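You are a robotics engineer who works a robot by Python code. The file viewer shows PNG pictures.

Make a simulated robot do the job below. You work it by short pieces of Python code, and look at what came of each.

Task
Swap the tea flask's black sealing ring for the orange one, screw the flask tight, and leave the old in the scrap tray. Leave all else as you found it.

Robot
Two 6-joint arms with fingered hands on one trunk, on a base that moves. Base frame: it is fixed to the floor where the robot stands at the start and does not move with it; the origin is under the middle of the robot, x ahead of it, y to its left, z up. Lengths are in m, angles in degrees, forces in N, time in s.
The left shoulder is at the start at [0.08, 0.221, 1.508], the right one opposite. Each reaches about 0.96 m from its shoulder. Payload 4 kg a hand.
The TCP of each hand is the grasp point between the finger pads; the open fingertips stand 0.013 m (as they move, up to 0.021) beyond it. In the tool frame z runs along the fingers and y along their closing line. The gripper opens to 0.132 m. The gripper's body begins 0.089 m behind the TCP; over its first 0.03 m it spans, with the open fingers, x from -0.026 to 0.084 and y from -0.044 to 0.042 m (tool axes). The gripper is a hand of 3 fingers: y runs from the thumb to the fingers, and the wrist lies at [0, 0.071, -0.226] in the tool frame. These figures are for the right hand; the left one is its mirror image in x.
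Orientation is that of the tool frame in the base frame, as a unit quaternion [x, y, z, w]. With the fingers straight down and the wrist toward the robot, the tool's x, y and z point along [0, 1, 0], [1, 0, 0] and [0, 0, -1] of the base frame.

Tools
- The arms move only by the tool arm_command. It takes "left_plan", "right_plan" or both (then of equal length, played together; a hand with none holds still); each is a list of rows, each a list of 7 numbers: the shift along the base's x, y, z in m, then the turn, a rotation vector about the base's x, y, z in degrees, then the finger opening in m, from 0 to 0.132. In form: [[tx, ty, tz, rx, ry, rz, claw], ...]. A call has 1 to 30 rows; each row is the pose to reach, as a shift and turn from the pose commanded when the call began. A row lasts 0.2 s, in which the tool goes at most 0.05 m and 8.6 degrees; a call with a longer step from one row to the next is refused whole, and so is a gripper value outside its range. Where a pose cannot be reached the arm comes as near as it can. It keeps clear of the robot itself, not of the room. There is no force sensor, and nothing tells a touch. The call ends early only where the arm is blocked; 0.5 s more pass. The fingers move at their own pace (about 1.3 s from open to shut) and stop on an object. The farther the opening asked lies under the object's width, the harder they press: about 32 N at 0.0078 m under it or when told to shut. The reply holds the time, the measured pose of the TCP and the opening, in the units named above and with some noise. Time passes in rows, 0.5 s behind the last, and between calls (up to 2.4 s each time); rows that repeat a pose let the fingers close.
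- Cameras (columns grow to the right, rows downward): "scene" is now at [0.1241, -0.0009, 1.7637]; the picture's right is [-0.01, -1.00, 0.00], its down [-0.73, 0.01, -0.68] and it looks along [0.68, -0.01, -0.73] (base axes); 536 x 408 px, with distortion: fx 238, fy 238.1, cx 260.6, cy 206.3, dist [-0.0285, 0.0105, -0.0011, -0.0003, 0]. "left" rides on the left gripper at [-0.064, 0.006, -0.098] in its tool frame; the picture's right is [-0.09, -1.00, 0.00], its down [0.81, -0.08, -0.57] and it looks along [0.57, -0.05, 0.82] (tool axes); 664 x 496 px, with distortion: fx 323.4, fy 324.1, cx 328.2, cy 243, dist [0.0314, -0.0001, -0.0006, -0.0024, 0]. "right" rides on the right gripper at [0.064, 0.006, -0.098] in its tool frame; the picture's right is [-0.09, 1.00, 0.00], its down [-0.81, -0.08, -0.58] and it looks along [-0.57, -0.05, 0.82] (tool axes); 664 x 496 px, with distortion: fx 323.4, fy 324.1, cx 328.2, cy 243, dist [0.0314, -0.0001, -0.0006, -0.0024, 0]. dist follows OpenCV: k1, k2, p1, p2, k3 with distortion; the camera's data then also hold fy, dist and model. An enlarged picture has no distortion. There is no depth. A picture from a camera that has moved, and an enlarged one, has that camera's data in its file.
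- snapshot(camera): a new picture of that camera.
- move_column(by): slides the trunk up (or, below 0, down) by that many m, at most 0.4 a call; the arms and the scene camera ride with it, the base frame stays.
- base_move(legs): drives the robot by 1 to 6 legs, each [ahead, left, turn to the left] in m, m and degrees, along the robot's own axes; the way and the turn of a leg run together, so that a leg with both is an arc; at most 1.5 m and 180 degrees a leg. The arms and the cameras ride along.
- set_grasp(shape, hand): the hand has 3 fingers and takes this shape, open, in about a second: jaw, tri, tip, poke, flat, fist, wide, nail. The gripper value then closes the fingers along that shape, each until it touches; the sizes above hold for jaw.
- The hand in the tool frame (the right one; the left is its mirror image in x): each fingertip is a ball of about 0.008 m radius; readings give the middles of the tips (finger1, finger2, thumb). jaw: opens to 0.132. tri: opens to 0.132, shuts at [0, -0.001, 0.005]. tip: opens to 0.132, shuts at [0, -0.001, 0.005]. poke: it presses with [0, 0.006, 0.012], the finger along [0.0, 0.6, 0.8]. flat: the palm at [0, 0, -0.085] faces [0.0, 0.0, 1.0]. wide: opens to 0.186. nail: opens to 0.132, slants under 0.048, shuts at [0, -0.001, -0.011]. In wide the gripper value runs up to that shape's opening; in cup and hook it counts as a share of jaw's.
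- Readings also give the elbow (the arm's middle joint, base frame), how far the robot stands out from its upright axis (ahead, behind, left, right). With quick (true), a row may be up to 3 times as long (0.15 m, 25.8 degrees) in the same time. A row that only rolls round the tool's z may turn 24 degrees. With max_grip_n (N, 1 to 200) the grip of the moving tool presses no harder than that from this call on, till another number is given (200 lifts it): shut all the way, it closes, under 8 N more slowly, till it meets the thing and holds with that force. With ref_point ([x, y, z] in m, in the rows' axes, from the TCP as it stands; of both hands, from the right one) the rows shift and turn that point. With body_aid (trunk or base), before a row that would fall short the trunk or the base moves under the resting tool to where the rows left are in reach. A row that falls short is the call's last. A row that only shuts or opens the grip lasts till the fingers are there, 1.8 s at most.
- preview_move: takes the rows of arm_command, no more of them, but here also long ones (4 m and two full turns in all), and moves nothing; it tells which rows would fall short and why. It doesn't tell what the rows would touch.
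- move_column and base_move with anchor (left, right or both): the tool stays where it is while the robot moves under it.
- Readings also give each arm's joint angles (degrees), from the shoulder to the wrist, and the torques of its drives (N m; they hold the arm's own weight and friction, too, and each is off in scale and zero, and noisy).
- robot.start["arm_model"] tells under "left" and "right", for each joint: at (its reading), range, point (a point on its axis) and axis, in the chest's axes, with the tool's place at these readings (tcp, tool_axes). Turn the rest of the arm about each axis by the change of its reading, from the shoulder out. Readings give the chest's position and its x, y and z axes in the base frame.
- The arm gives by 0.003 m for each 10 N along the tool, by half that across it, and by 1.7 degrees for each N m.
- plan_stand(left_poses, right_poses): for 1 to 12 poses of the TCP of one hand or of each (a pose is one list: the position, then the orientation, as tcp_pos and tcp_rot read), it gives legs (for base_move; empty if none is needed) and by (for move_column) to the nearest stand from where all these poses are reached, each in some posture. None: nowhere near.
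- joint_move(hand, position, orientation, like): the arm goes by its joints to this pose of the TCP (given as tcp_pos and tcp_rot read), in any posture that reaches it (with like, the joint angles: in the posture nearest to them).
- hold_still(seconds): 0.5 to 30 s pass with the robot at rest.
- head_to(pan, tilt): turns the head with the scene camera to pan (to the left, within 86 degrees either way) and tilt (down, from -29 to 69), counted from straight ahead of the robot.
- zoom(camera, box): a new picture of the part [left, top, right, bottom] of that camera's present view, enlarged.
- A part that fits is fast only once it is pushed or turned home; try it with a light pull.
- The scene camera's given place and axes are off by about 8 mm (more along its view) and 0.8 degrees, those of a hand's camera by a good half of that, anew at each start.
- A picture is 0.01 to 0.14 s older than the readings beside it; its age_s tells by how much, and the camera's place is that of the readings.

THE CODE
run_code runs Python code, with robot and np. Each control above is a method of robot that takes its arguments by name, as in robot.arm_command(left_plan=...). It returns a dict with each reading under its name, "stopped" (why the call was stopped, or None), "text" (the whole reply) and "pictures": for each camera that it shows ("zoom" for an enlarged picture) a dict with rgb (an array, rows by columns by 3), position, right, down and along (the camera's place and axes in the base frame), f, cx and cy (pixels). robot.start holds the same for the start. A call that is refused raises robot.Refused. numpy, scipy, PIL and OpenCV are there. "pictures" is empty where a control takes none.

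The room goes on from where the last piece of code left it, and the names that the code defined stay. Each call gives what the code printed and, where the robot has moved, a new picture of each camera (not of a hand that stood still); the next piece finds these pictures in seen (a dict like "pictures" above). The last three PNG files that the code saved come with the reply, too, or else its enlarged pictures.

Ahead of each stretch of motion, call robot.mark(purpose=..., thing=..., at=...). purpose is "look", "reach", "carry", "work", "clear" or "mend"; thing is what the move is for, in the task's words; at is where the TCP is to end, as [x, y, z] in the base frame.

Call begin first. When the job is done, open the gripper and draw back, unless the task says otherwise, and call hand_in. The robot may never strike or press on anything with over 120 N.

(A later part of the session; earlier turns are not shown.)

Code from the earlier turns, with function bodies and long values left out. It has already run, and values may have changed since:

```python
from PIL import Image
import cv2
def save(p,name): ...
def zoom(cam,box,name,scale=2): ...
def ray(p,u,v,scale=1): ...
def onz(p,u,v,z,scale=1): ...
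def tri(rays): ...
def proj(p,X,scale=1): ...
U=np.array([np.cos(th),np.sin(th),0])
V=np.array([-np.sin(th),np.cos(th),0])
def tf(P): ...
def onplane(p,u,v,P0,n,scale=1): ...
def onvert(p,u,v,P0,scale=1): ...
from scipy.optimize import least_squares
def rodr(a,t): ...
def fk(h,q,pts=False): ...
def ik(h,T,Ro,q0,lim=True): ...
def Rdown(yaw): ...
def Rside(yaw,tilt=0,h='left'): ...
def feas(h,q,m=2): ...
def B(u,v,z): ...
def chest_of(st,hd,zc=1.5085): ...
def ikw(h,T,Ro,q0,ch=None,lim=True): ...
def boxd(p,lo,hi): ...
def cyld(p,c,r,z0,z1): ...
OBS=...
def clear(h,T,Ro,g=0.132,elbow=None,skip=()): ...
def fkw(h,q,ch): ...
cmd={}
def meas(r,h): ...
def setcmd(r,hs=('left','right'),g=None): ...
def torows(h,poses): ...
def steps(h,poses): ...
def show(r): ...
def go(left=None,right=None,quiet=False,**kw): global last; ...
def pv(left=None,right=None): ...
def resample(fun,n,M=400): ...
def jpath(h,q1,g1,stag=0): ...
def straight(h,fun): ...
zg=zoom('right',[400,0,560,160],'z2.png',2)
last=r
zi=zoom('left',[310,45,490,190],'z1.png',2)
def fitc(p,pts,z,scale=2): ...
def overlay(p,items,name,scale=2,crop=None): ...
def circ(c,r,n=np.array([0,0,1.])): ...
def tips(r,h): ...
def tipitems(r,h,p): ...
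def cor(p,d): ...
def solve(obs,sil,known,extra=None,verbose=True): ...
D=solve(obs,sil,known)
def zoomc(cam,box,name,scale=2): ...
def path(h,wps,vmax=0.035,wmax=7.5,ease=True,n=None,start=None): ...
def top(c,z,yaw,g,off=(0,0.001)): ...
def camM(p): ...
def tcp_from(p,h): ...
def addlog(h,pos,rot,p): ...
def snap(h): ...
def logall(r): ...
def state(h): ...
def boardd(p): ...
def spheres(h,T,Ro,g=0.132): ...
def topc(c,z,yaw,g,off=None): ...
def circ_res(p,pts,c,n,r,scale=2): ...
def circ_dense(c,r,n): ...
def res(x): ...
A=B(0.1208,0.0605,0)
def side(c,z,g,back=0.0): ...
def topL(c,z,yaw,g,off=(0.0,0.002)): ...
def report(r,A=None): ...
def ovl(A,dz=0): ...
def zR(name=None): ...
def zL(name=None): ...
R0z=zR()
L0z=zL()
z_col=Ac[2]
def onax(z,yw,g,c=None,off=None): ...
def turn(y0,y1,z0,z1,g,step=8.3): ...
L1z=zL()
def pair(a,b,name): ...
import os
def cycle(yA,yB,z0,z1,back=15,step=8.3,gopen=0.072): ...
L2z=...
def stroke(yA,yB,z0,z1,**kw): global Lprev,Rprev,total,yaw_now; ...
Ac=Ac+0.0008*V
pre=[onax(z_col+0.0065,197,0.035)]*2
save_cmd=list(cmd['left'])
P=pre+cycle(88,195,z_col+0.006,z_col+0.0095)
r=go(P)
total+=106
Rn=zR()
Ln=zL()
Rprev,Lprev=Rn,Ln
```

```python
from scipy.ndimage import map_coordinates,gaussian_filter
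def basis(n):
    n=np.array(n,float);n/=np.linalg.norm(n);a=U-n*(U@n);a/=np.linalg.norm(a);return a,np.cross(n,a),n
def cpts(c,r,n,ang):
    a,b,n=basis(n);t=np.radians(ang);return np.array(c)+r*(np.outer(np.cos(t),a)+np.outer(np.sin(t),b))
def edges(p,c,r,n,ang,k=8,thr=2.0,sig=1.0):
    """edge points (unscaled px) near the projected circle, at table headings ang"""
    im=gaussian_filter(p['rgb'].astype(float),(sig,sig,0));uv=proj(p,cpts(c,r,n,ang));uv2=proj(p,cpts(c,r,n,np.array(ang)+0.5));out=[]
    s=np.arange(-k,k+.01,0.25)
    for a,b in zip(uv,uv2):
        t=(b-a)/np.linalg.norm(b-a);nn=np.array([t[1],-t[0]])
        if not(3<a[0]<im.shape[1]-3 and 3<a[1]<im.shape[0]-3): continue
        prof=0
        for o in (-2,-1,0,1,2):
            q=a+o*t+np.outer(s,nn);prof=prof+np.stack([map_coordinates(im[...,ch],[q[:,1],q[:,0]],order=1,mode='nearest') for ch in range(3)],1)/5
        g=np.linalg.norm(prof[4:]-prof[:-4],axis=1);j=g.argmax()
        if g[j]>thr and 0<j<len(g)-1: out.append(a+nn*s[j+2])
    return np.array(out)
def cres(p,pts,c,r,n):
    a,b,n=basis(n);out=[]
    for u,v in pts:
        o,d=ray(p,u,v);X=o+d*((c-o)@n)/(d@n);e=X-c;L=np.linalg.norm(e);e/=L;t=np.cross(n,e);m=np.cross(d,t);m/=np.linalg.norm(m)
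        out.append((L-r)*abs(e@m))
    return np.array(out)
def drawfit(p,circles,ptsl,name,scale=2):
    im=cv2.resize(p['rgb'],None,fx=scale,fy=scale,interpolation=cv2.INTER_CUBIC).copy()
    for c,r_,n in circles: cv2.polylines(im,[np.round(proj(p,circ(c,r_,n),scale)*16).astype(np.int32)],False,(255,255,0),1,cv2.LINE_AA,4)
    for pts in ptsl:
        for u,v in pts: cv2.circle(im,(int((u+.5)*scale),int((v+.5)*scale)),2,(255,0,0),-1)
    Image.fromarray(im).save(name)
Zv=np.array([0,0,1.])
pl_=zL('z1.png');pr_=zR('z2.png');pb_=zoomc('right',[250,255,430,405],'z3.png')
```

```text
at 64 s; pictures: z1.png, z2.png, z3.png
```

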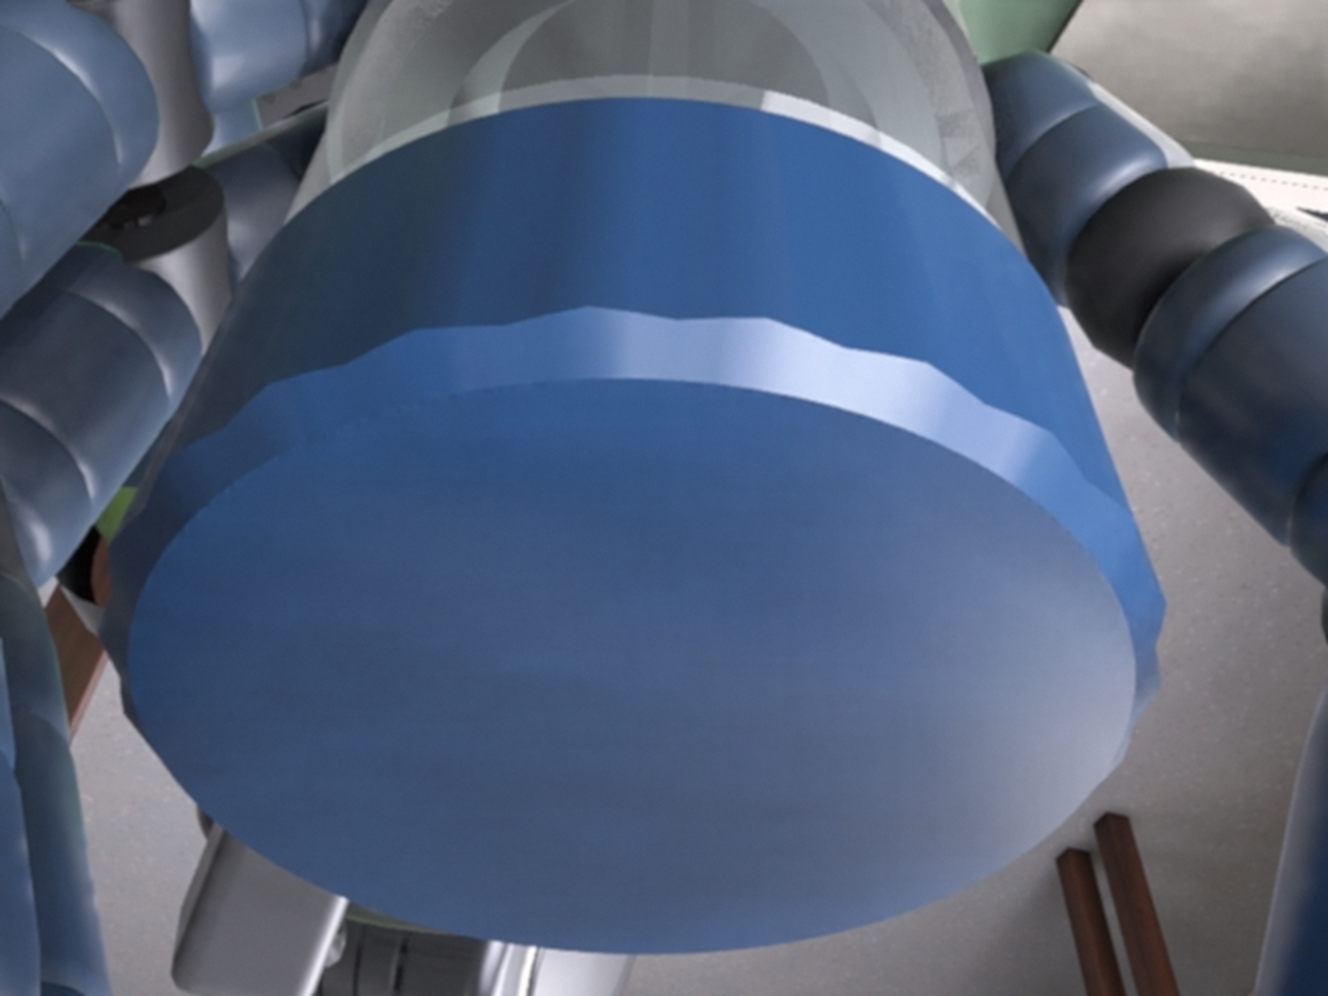

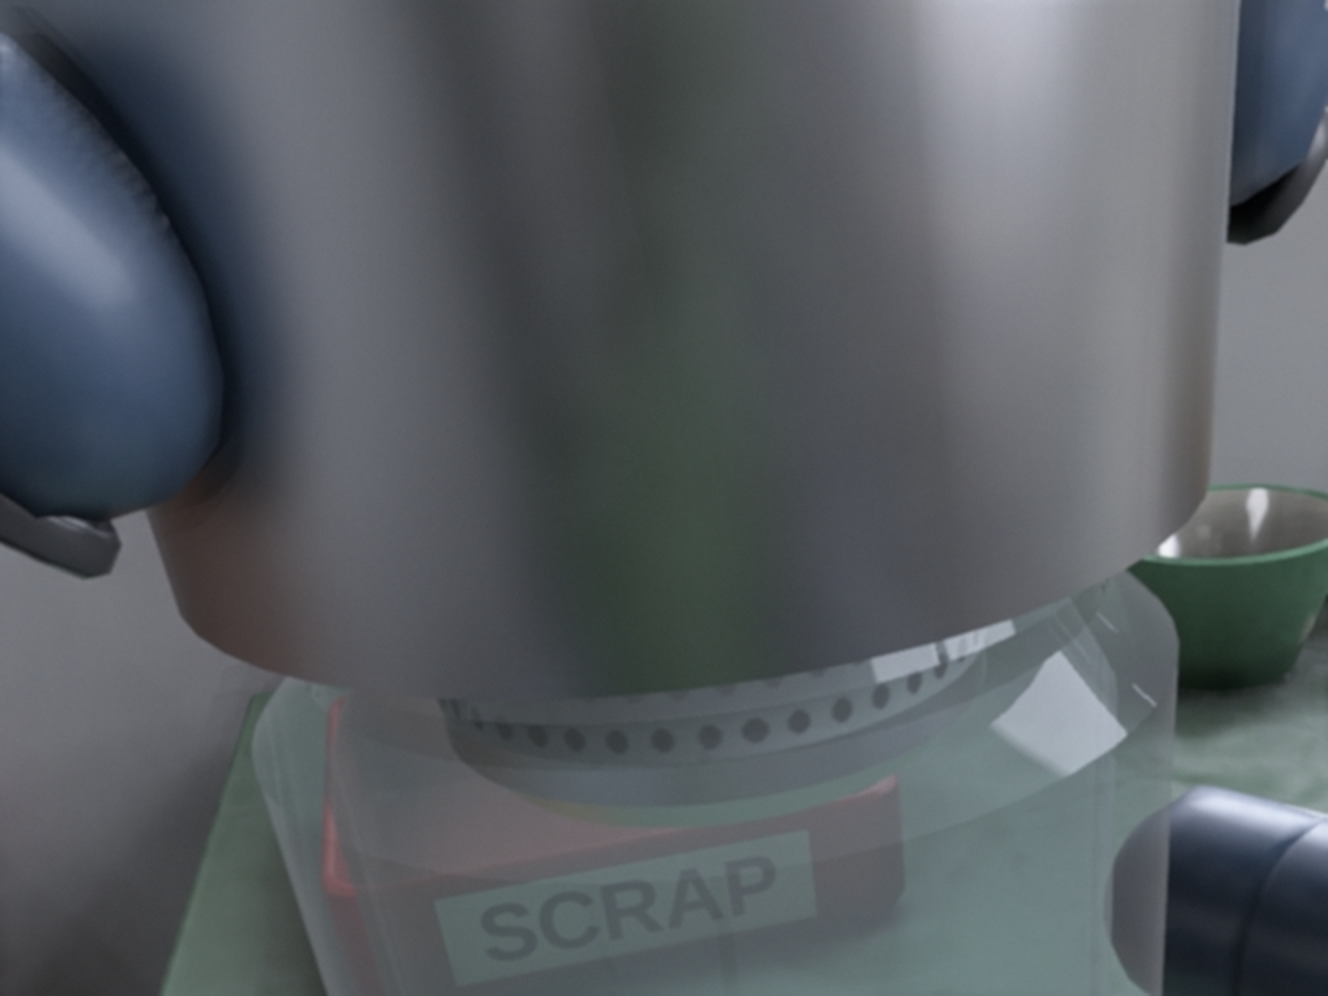

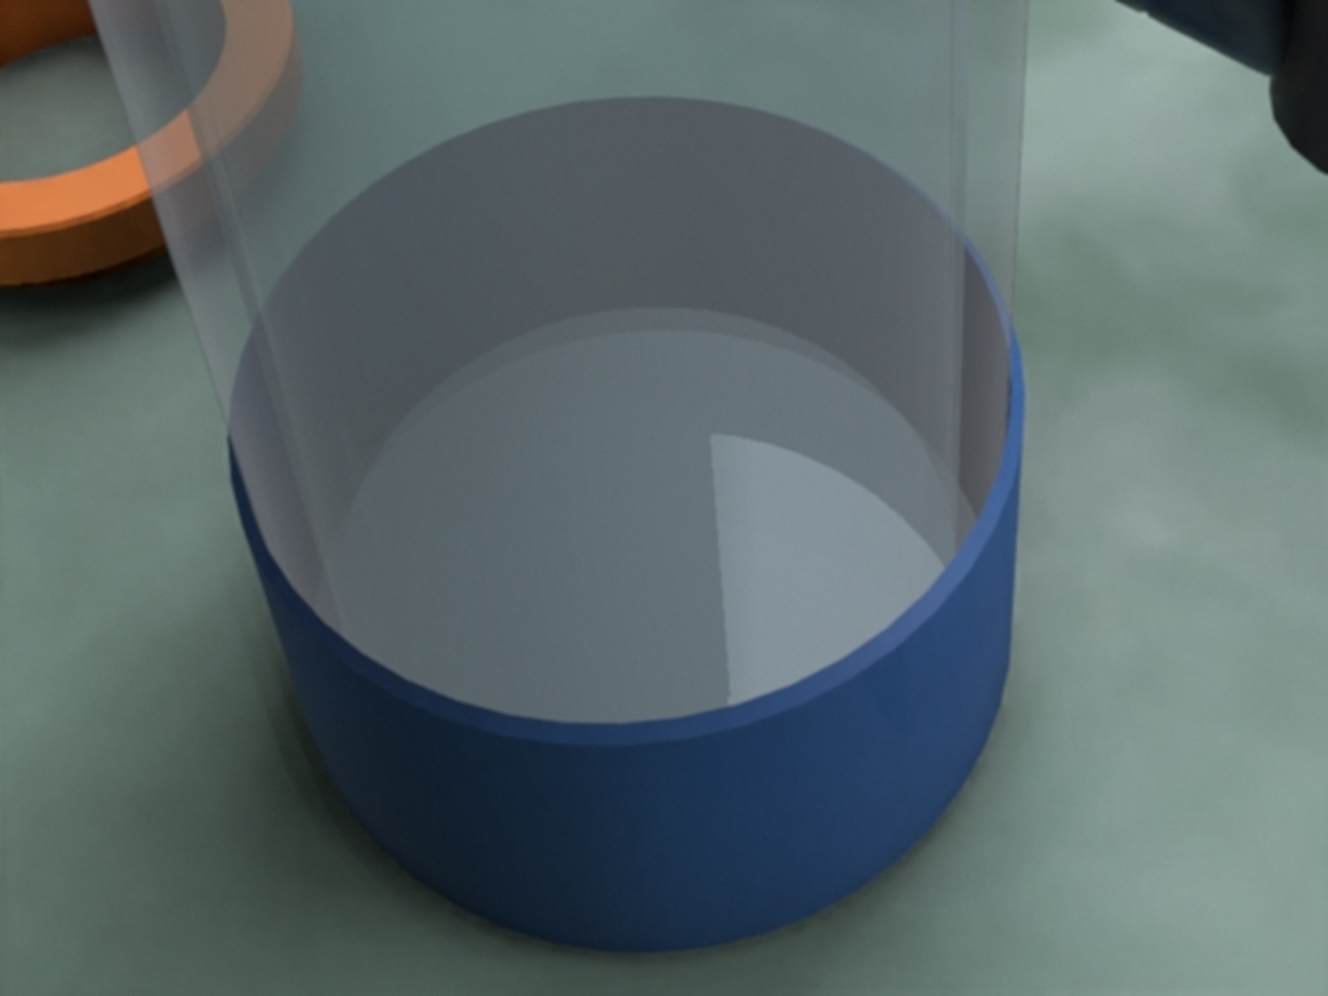

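```python
def un(pts,s=2): return [((u+.5)/s-.5,(v+.5)/s-.5) for u,v in pts]
def fit3(p,pts,c0,r,n=Zv):
    s=least_squares(lambda c:cres(p,pts,c,r,n)*1000,c0,x_scale=0.001,loss='soft_l1',f_scale=0.2);return s.x,np.sqrt((s.fun**2).mean())
def autofit(p,c0,r,ang,n=Zv,ks=(14,6,3)):
    c=np.array(c0)
    for k in ks:
        pts=edges(p,c,r,n,ang,k);c,e=fit3(p,pts,c,r,n)
    return c,e,pts
capc,e=fit3(pl_,un([(129,650),(170,545),(290,455),(620,378),(820,402),(980,468),(1090,560),(1135,670),(1100,785),(960,885),(680,953),(400,918),(220,830)]),A+[0,0,0.94],0.0276);print('cap',tf(capc),e)
colc,e=fit3(pr_,un([(180,610),(200,640),(290,677),(450,697),(620,696),(800,674),(980,630),(1130,570),(1190,522),(1209,490)]),A+[0,0,0.858],0.030);print('collar bottom',tf(colc),e)
btc,e=fit3(pb_,un([(229,440),(262,310),(400,165),(650,96),(880,165),(1000,295),(1025,400),(990,545),(850,680),(600,745),(400,697),(280,585)]),A+[0,0,0.76],0.0297);print('boot',tf(btc),e)
c0_,e=fit3(R0z,[(117,352),(140,370),(220,389),(300,393),(470,372),(540,348),(590,318),(607,296)],A+[0,0,0.853],0.030);print('collar bottom at first',tf(c0_),e)
for nm,pp in (('L0',L0z),('L1',L1z),('L2',L2z)):
    c,e,pts=autofit(pp,A+[0,0,0.935],0.0276,np.arange(0,360,8),ks=(25,10,4));print(nm,tf(c),e)
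```

```text
cap [0.1228 0.0599 0.9399] 0.32521733373874845
collar bottom [0.1211 0.0604 0.8613] 0.05673991853584052
boot [0.121  0.0613 0.7607] 0.25688366235482396
collar bottom at first [0.1201 0.0601 0.8564] 0.1279992038388867
L0 [0.1228 0.0599 0.9351] 0.0539198310008951
L1 [0.1209 0.0652 0.9383] 0.1346523971545438
L2 [0.1216 0.0629 0.9388] 0.13629004982899573
at 64 s; pictures: none, as the robot has not moved
```

```python
pre=[onax(z_col+0.007,195,0.035)]
save_cmd=list(cmd['left']);cmd['left']=list(pre[-1])
P=pre+cycle(88,195,z_col+0.006,z_col+0.0105);cmd['left']=save_cmd
r=go(P);yaw_now=195;total+=107;logall(r);report(r);print('total',total)
Rn=zR();Ln=zL();pair(Rprev,Rn,'z1.png');pair(Lprev,Ln,'z2.png');os.remove('tmp.png');Rprev,Lprev=Rn,Ln
c,e,pts=autofit(Rn,colc+[0,0,0.001],0.030,np.arange(195,330,5),ks=(14,6,3));print('collar',tf(c),e)
```

```text
left uvz [0.1256 0.0617 0.8865] err mm [ 1.4 -1.4  0.8] deg [-0.16  0.02 -0.09] w 0.0507 q [-23.  -9.   0. 102.   9. -54. 166.] tq [-1.81  7.47 -2.17 10.08  0.92  1.17  0.45]
right uvz [0.1201 0.0576 0.8194] err mm [ 0.9 -0.7 -1.9] deg [ 0.27  0.2  -0.1 ] w 0.0511 q [-28.   1.   0.  35. 130. -62. -61.] tq [-2.51  4.26 -1.34  4.62 -0.69 -0.74  0.06]
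t 71.7 chest [0.3124, -0.2596, 1.508] stopped None
left state [0.1246 0.0626 0.8874] [ 1.  -0.1  1.8] [-0.04  0.03 -0.07] tips [[-0.0123, 0.0341, 0.0043], [0.012, 0.0357, 0.005], [0.0001, -0.0315, 0.0031]]
right state [0.1212 0.0589 0.8181] [ 2.6 -0.2 -3.2] [ 0.43  0.25 -0.14] tips [[0.0117, 0.0328, 0.0049], [-0.0115, 0.0334, 0.0037], [0.001, -0.0344, 0.0039]]
total 747
collar [0.1206 0.0634 0.8608] 0.08746161065166887
at 72 s; pictures: scene, left, z1.png, z2.png
```

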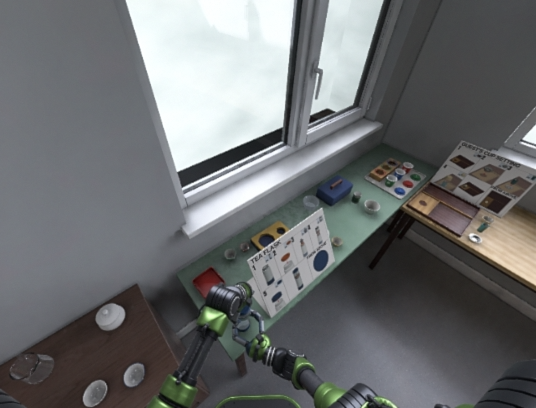

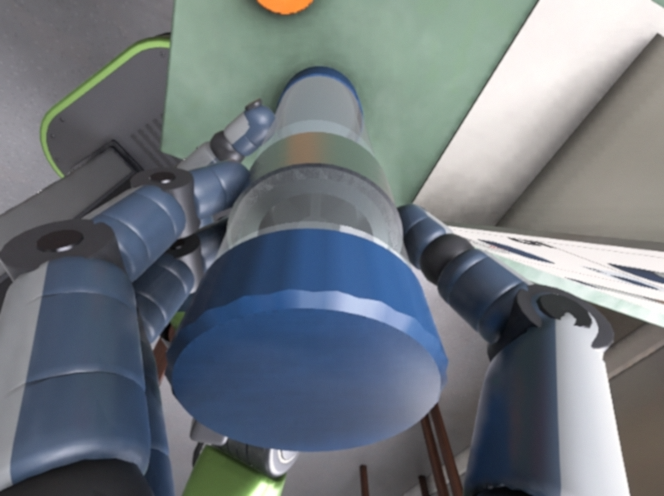

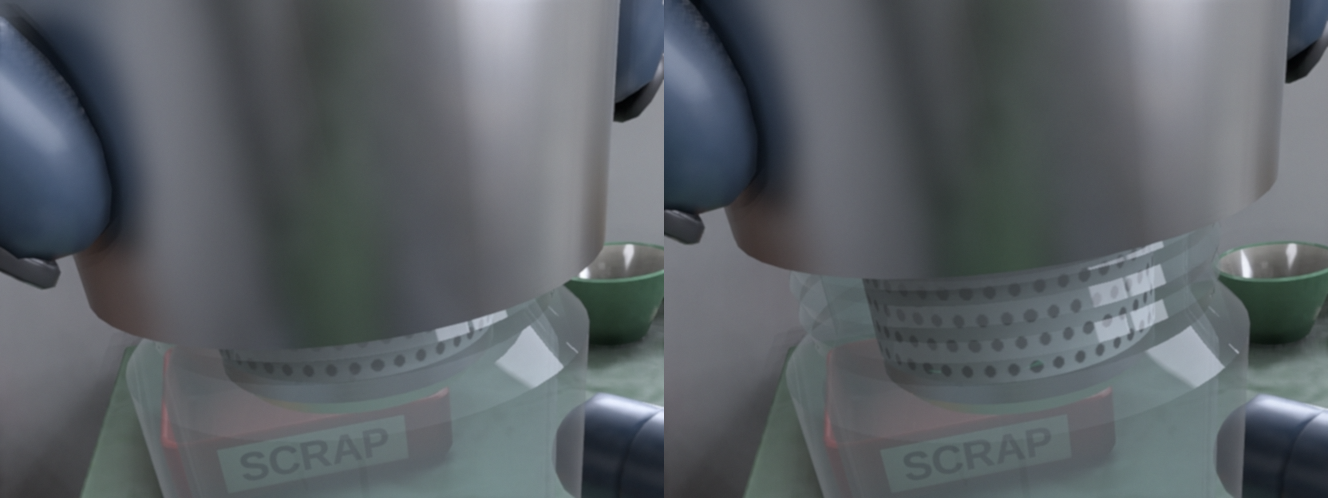

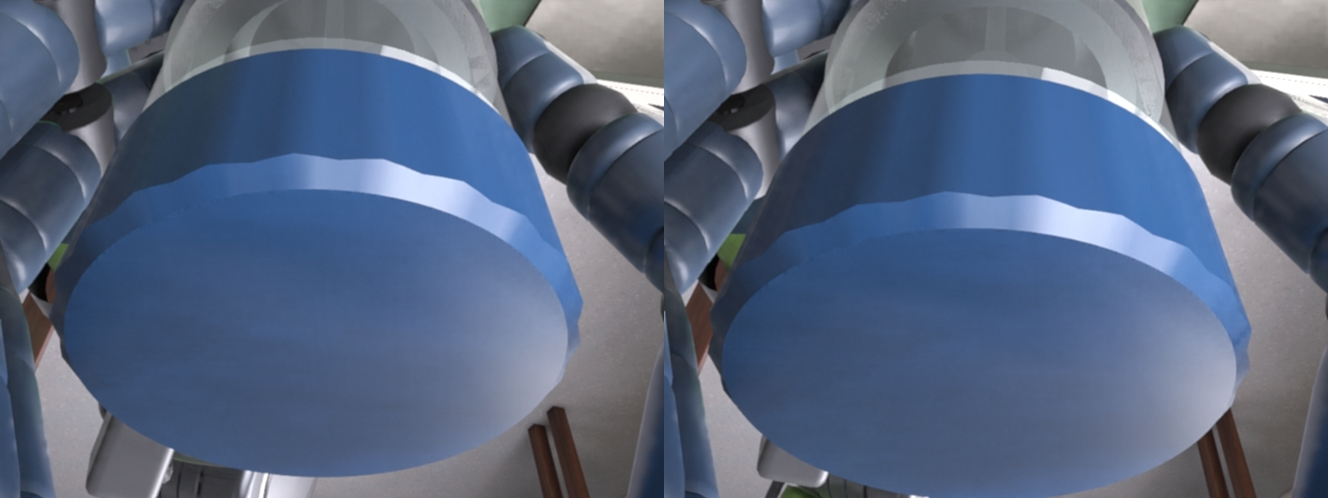

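```python
pl_=zoomc('left',[150,120,480,460],'z1.png');pr_=zR('z2.png');pb_=zoomc('right',[250,255,430,405],'tmp.png');os.remove('tmp.png')
c,e,pts=autofit(pb_,btc,0.0297,np.arange(0,360,8),ks=(10,5,3));print('boot',tf(c),e)
```

```text
boot [0.1206 0.0613 0.7612] 0.14657545369634076
at 72 s; pictures: z1.png, z2.png
```

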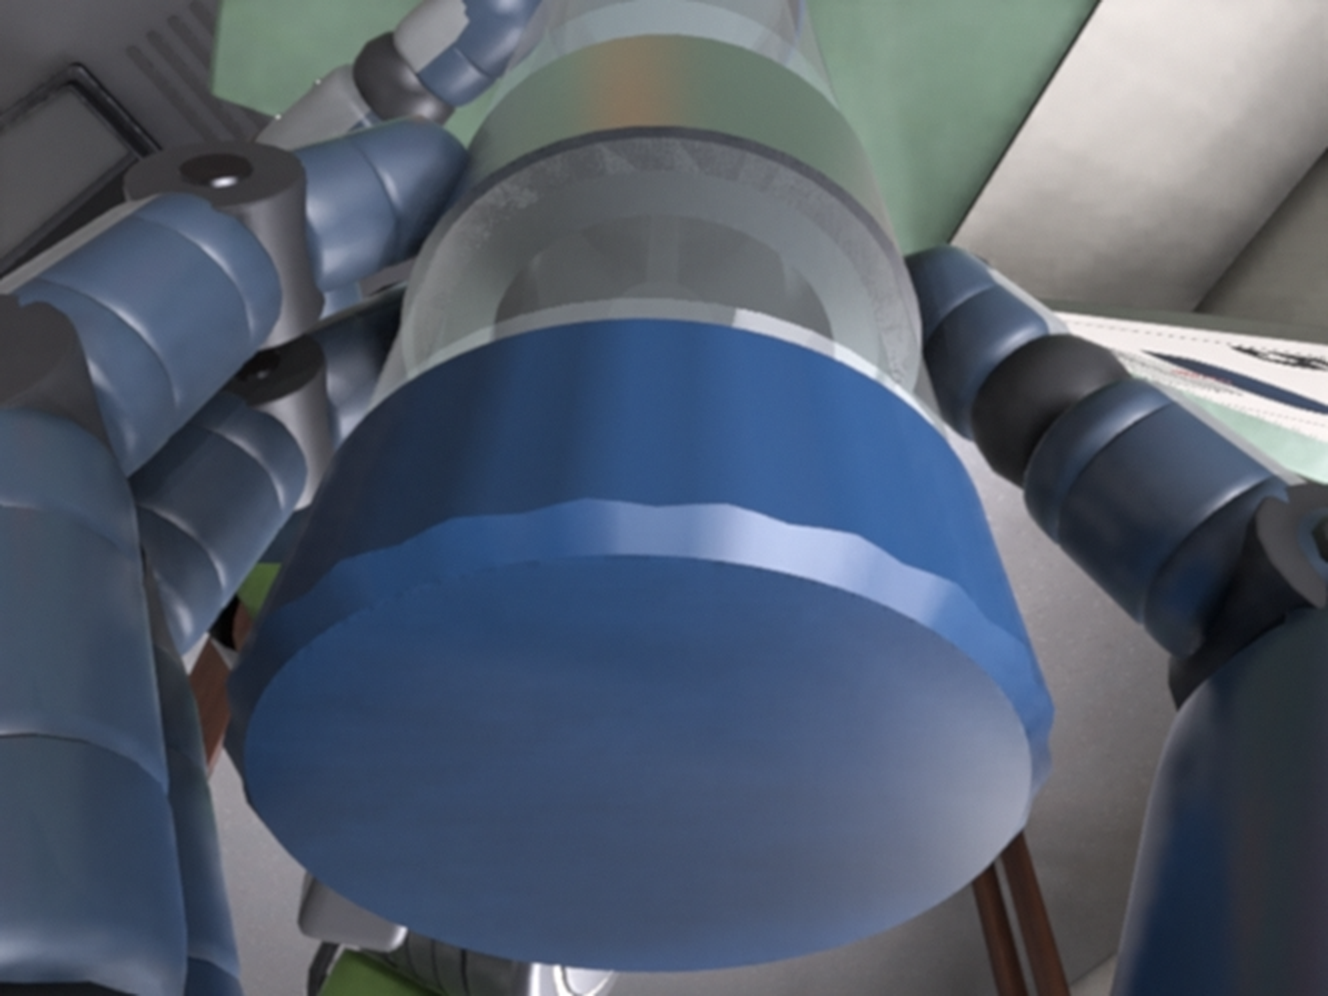

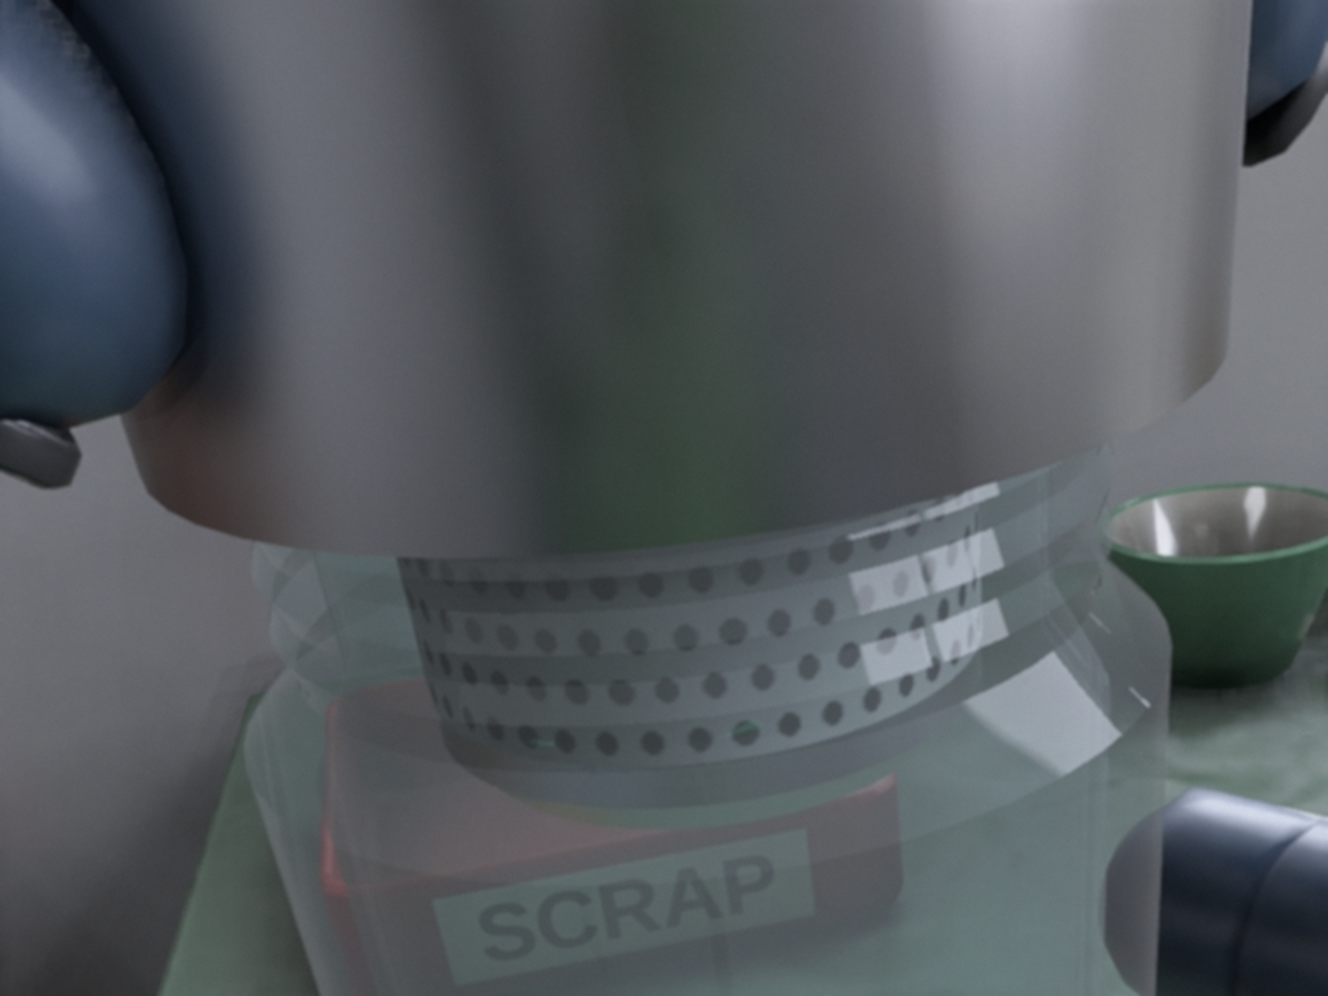

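```python
cap4=un([(245,765),(275,680),(380,600),(620,553),(800,577),(930,630),(1005,700),(1031,775),(1000,855),(860,940),(660,971),(450,942),(310,870)])
colb=un([(147,488),(175,515),(270,545),(450,558),(620,552),(800,525),(980,482),(1110,441),(1200,390),(1227,350)])
colbL=un([(475,140),(520,85),(580,48),(660,34),(740,50),(810,92),(860,155)])
coltL=un([(412,285),(450,210),(530,152),(650,126),(770,148),(860,205),(905,270)])
def chfit(items,x0):
    def res(x):
        b=B(x[0],x[1],x[2]);n=Zv+x[3]*U+x[4]*V;n/=np.linalg.norm(n)
        return np.concatenate([cres(p,pts,b+n*h_,r_,n) for p,pts,h_,r_ in items])*1000
    s=least_squares(res,x0,x_scale=0.001,loss='soft_l1',f_scale=0.3);print('bottom',s.x[:3],'tilt uv deg',np.degrees(s.x[3:5]).round(1),'rms',np.sqrt((s.fun**2).mean()).round(2));return s.x
x=chfit([(pl_,cap4,0.079,0.0276),(pr_,colb,0,0.030),(pl_,colbL,0,0.030),(pl_,coltL,0.027,0.030)],[0.121,0.06,0.867,0,0])
x=chfit([(pl_,cap4,0.079,0.0276),(pl_,colbL,0,0.030),(pl_,coltL,0.027,0.030)],[0.121,0.06,0.867,0,0])
x=chfit([(pl_,cap4,0.079,0.0276)],[0.121,0.06,0.867,0,0])
print(tf(fit3(pr_,colb,A+[0,0,0.867],0.030)[0]))
T,Ro=state('left');print(tf(T))
```

```text
bottom [0.1228 0.0602 0.8687] tilt uv deg [ 0.9 -1.8] rms 0.48
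bottom [0.1233 0.0604 0.869 ] tilt uv deg [ 0.5 -1.7] rms 0.29
bottom [0.1238 0.0606 0.869 ] tilt uv deg [ 0.2 -1.9] rms 0.07
[0.1219 0.06   0.8677]
[0.1246 0.0626 0.8874]
at 72 s; pictures: none, as the robot has not moved
```

```python
OBS['body']=lambda p:cyld(p,(0.121,0.061),0.029,0.73,0.882)
CH=B(0.15,0.194,0)
bL=np.array([0.001,0,0.0012])
def at(c,z,yw,g,off=None): 
    p,Ro,g=onax(z,yw,g,c,off);return (p-bL,Ro,g)
c0=cmd['left']
wps=[(c0[0]+[0,0,0.03],c0[1],0.035),(c0[0]+[0,0,0.056],c0[1],0.035),at(B(0.105,0.125,0),0.938,190,0.035),at(B(0.125,0.185,0),0.87,183,0.035),at(CH,0.81,180,0.035),at(CH,0.766,180,0.035)]
P=path('left',wps,vmax=0.025)
q=np.array(last['left_joint angles'])
for p in P:
    q,e=ikw('left',p[0],p[1],q);print(tf(p[0]),clear('left',p[0],p[1],0.052,skip=('body','table')),q.round(0),round(e,4))
r=robot.preview_move(left_plan=torows('left',P));print(r['text'])
```

```text
[0.1237 0.0622 0.9002] (np.float64(0.051), 'board', 5) [-23.  -9.   0. 104.   9. -56. 166.] 0.0
[0.1237 0.0622 0.9154] (np.float64(0.057), 'board', 5) [-23.  -9.   0. 107.   9. -59. 166.] 0.0
[0.1237 0.0622 0.9355] (np.float64(0.065), 'board', 5) [-23.  -9.   0. 110.   9. -62. 167.] 0.0
[0.1231 0.0641 0.9416] (np.float64(0.066), 'board', 5) [-22.  -8.   0. 111.   9. -63. 166.] 0.0
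[0.1174 0.0812 0.9407] (np.float64(0.059), 'board', 5) [-19.  -8.   0. 110.  13. -64. 161.] 0.0
[0.1098 0.1079 0.9388] (np.float64(0.052), 'board', 5) [-14.  -7.   0. 108.  17. -65. 154.] 0.0
[0.107  0.1289 0.9357] (np.float64(0.049), 'board', 5) [-11.  -5.   0. 106.  20. -67. 148.] 0.0
[0.109  0.1469 0.9245] (np.float64(0.047), 'board', 5) [ -8.  -3.   0. 102.  23. -66. 144.] 0.0
[0.1139 0.1645 0.9055] (np.float64(0.051), 'board', 5) [ -7.  -0.   0.  96.  25. -65. 139.] 0.0
[0.1208 0.1784 0.8839] (np.float64(0.058), 'board', 8) [ -6.   2.   0.  90.  28. -62. 134.] 0.0
[0.1291 0.1858 0.8644] (np.float64(0.049), 'board', 8) [ -5.   4.   0.  84.  29. -60. 130.] 0.0
[0.1394 0.19   0.8459] (np.float64(0.042), 'board', 8) [ -6.   7.   0.  78.  31. -57. 127.] 0.0
[0.1481 0.1925 0.8277] (np.float64(0.04), 'board', 8) [ -6.   9.   0.  72.  32. -54. 125.] 0.0
[0.1519 0.1935 0.8107] (np.float64(0.043), 'board', 8) [ -7.  11.   0.  67.  34. -52. 122.] 0.0
[0.152  0.1935 0.7949] (np.float64(0.039), 'tray', 1) [ -6.  12.   0.  63.  36. -49. 119.] 0.0
[0.152  0.1935 0.7797] (np.float64(0.03), 'tray', 1) [ -6.  13.   0.  58.  37. -46. 117.] 0.0
[0.152  0.1935 0.7648] (np.float64(0.026), 'tray', 1) [ -6.  14.   0.  53.  39. -44. 114.] 0.0
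every row is in reach
left fingertips at the last pose, as now bent (base frame): [[0.781, 0.048, 0.76], [0.766, 0.028, 0.76], [0.83, 0.003, 0.762]]
at 72 s; pictures: scene
```

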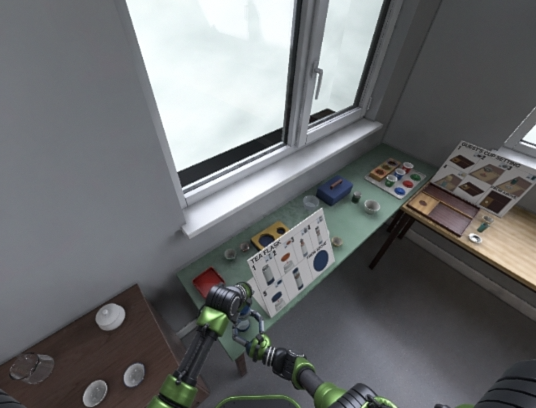

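```python
robot.mark(purpose='carry',thing='upper chamber of the tea flask',at=list(map(float,at(CH,0.749,180,0.035)[0])))
r=go(P);logall(r);report(r)
pl_=zoomc('left',[150,120,480,460],'z1.png');pr_=zR('z2.png');pq_=zoomc('right',[250,130,450,290],'z3.png')
```

```text
left uvz [0.1513 0.1945 0.7653] err mm [-0.   1.2  0.5] deg [0.   0.   0.41] w 0.0461 q [ -7.  13.   0.  56.  39. -44. 115.] tq [-0.66 12.28 -1.88  9.16  0.43  0.38  0.11]
right uvz [0.1201 0.058  0.8181] err mm [ 1.1 -0.3 -3.2] deg [ 0.08  0.03 -0.14] w 0.0512 q [-28.   1.   0.  35. 130. -62. -61.] tq [-0.67  3.93 -1.45  4.23 -0.05 -0.8  -0.03]
t 75.7 chest [0.314, -0.2574, 1.5086] stopped None
left state [0.1515 0.194  0.7674] [-0.1  0.6  2.6] [-0.01 -0.08  0.44] tips [[-0.0112, 0.0311, 0.0048], [0.0124, 0.0322, 0.005], [0.0, -0.0278, 0.0021]]
right state [0.1203 0.0588 0.8189] [ 1.8  0.3 -2.4] [ 0.14  0.08 -0.03] tips [[0.0117, 0.0328, 0.0049], [-0.0115, 0.0334, 0.0037], [0.001, -0.0344, 0.0039]]
at 76 s; pictures: scene, left, z1.png, z2.png, z3.png
```

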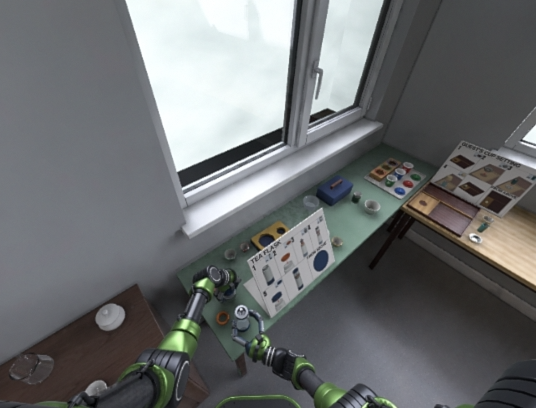

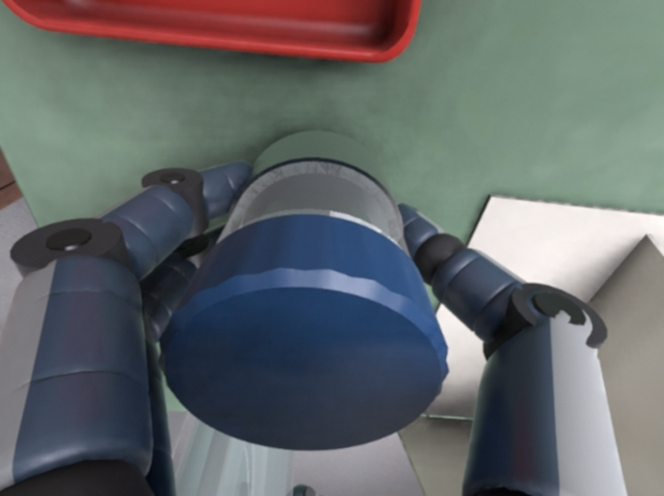

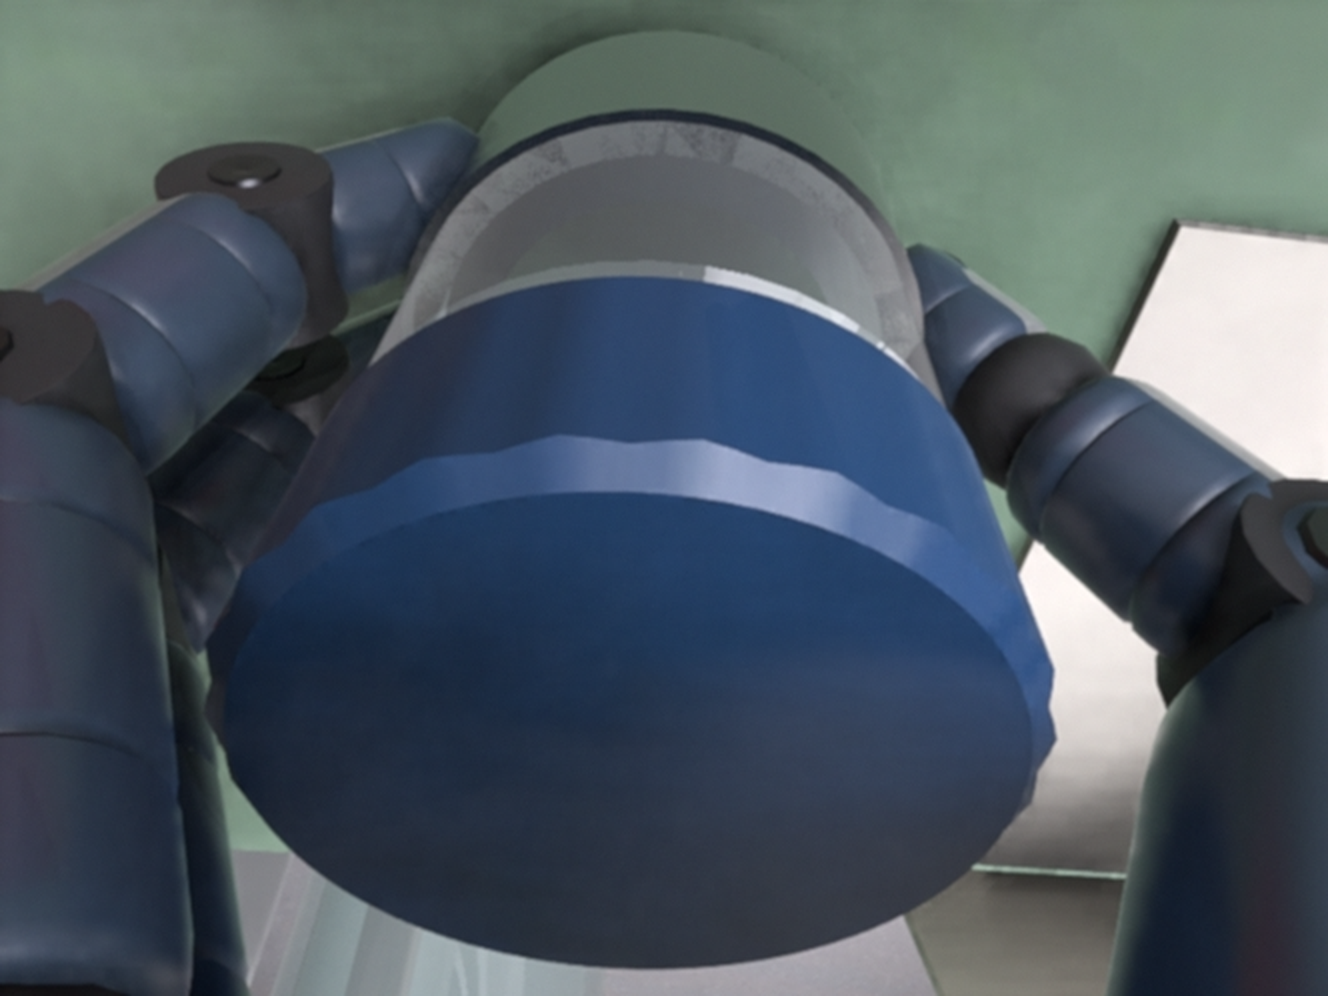

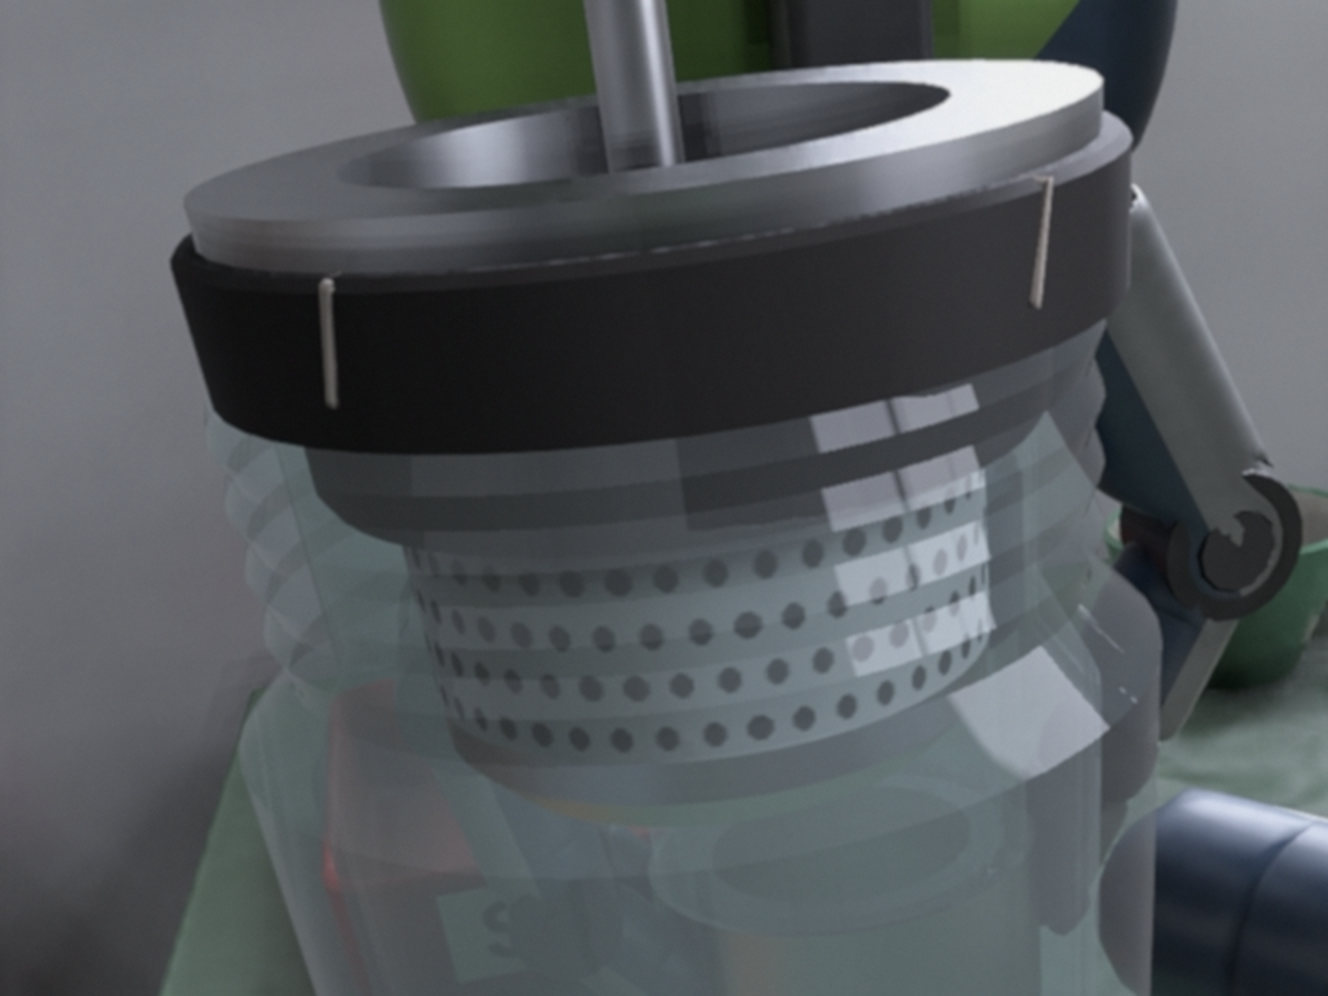

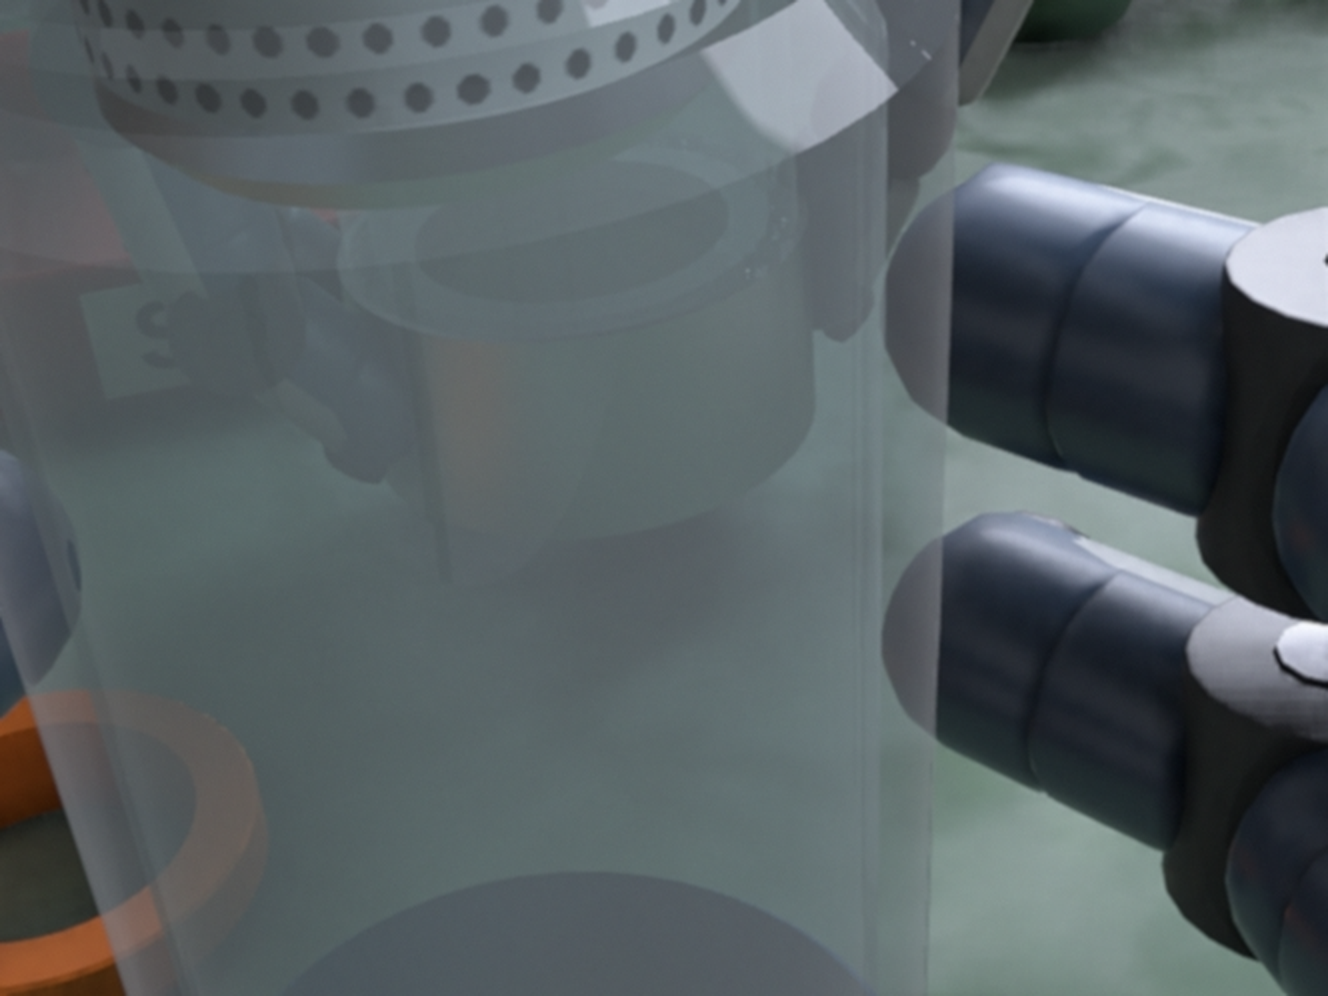

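```python
cap4=un([(225,710),(255,635),(370,545),(620,490),(800,520),(930,585),(1005,660),(1032,750),(1000,845),(860,935),(650,968),(440,932),(295,850)])
colbL=un([(480,132),(525,78),(590,42),(670,30),(750,48),(815,88)])
coltL=un([(415,255),(455,185),(535,132),(650,109),(770,132),(860,187),(905,250)])
x=chfit([(pl_,cap4,0.079,0.0276),(pl_,colbL,0,0.030),(pl_,coltL,0.027,0.030)],[0.15,0.194,0.747,0,0])
x=chfit([(pl_,cap4,0.079,0.0276),(pl_,colbL,0,0.030),(pl_,coltL,0.027,0.030),(pq_,un([(385,480),(440,522),(560,541),(700,515),(780,470),(815,410)]),0,0.03)],[0.15,0.194,0.747,0,0])
pl0=cor(seen['left'],D['left'])
print('plate corner',tf(onz(pl_,1178,222,0.7316,2)), 'tri',tri([ray(pl_,1178,222,2),ray(cor(zi,D['left']),77,598,2),ray(cor(zg,D['right']),769,646,2)]))
print(tf(tri([ray(pl_,1178,222,2),ray(cor(zi,D['left']),77,598,2),ray(cor(zg,D['right']),769,646,2)])[0]))
# neck parts
ringtop=un([(172,262),(200,280),(330,293),(480,292),(700,268),(900,226),(1050,180),(1133,140)])
ringbot=un([(212,400),(240,425),(330,448),(460,453),(680,437),(880,402),(1040,352),(1128,290)])
fltop=un([(185,203),(230,220),(400,222),(600,202),(800,172),(980,132),(1080,100),(1103,78),(1060,63),(900,62),(700,82),(420,122),(250,163)])
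for nm,pts,r_ in (('ring top',ringtop,0.025),('ring bottom',ringbot,0.025),('flange top',fltop,0.0235)):
    for rr in (r_-0.001,r_,r_+0.001):
        c,e=fit3(pr_,pts,A+[0,0,0.875],rr);print(nm,rr,tf(c),round(e,2))
pb_=zoomc('right',[250,255,430,405],'tmp.png');os.remove('tmp.png')
btc,e,pts=autofit(pb_,btc,0.0297,np.arange(0,360,8),ks=(10,5,3));print('boot',tf(btc),e)
ps_=zoomc('scene',[205,270,275,335],'z1.png')
```

```text
bottom [0.1502 0.1926 0.7489] tilt uv deg [-1.   0.3] rms 0.2
bottom [0.1498 0.1922 0.7482] tilt uv deg [-0.7  0.2] rms 0.6
plate corner [0.2288 0.1961 0.7316] tri (array([ 0.868 , -0.0188,  0.7315]), [0.0010960743468274813, 0.0010362411108016663, 0.0004967530889778545])
[0.228  0.1954 0.7315]
ring top 0.024 [ 0.1102 -0.0678  0.8897] 0.0
ring top 0.025 [ 0.1111 -0.0688  0.8897] 0.0
ring top 0.026000000000000002 [ 0.1133 -0.0697  0.8897] 0.0
ring bottom 0.024 [0.1198 0.0555 0.8723] 0.06
ring bottom 0.025 [0.1202 0.0597 0.8716] 0.06
ring bottom 0.026000000000000002 [0.1206 0.0638 0.8709] 0.07
flange top 0.0225 [0.1196 0.0537 0.8812] 0.17
flange top 0.0235 [ 0.1167 -0.0666  0.8897] 0.0
flange top 0.0245 [ 0.1185 -0.0205  0.8897] 0.0
boot [0.1205 0.064  0.7584] 0.06723810497197122
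at 76 s; pictures: z1.png
```

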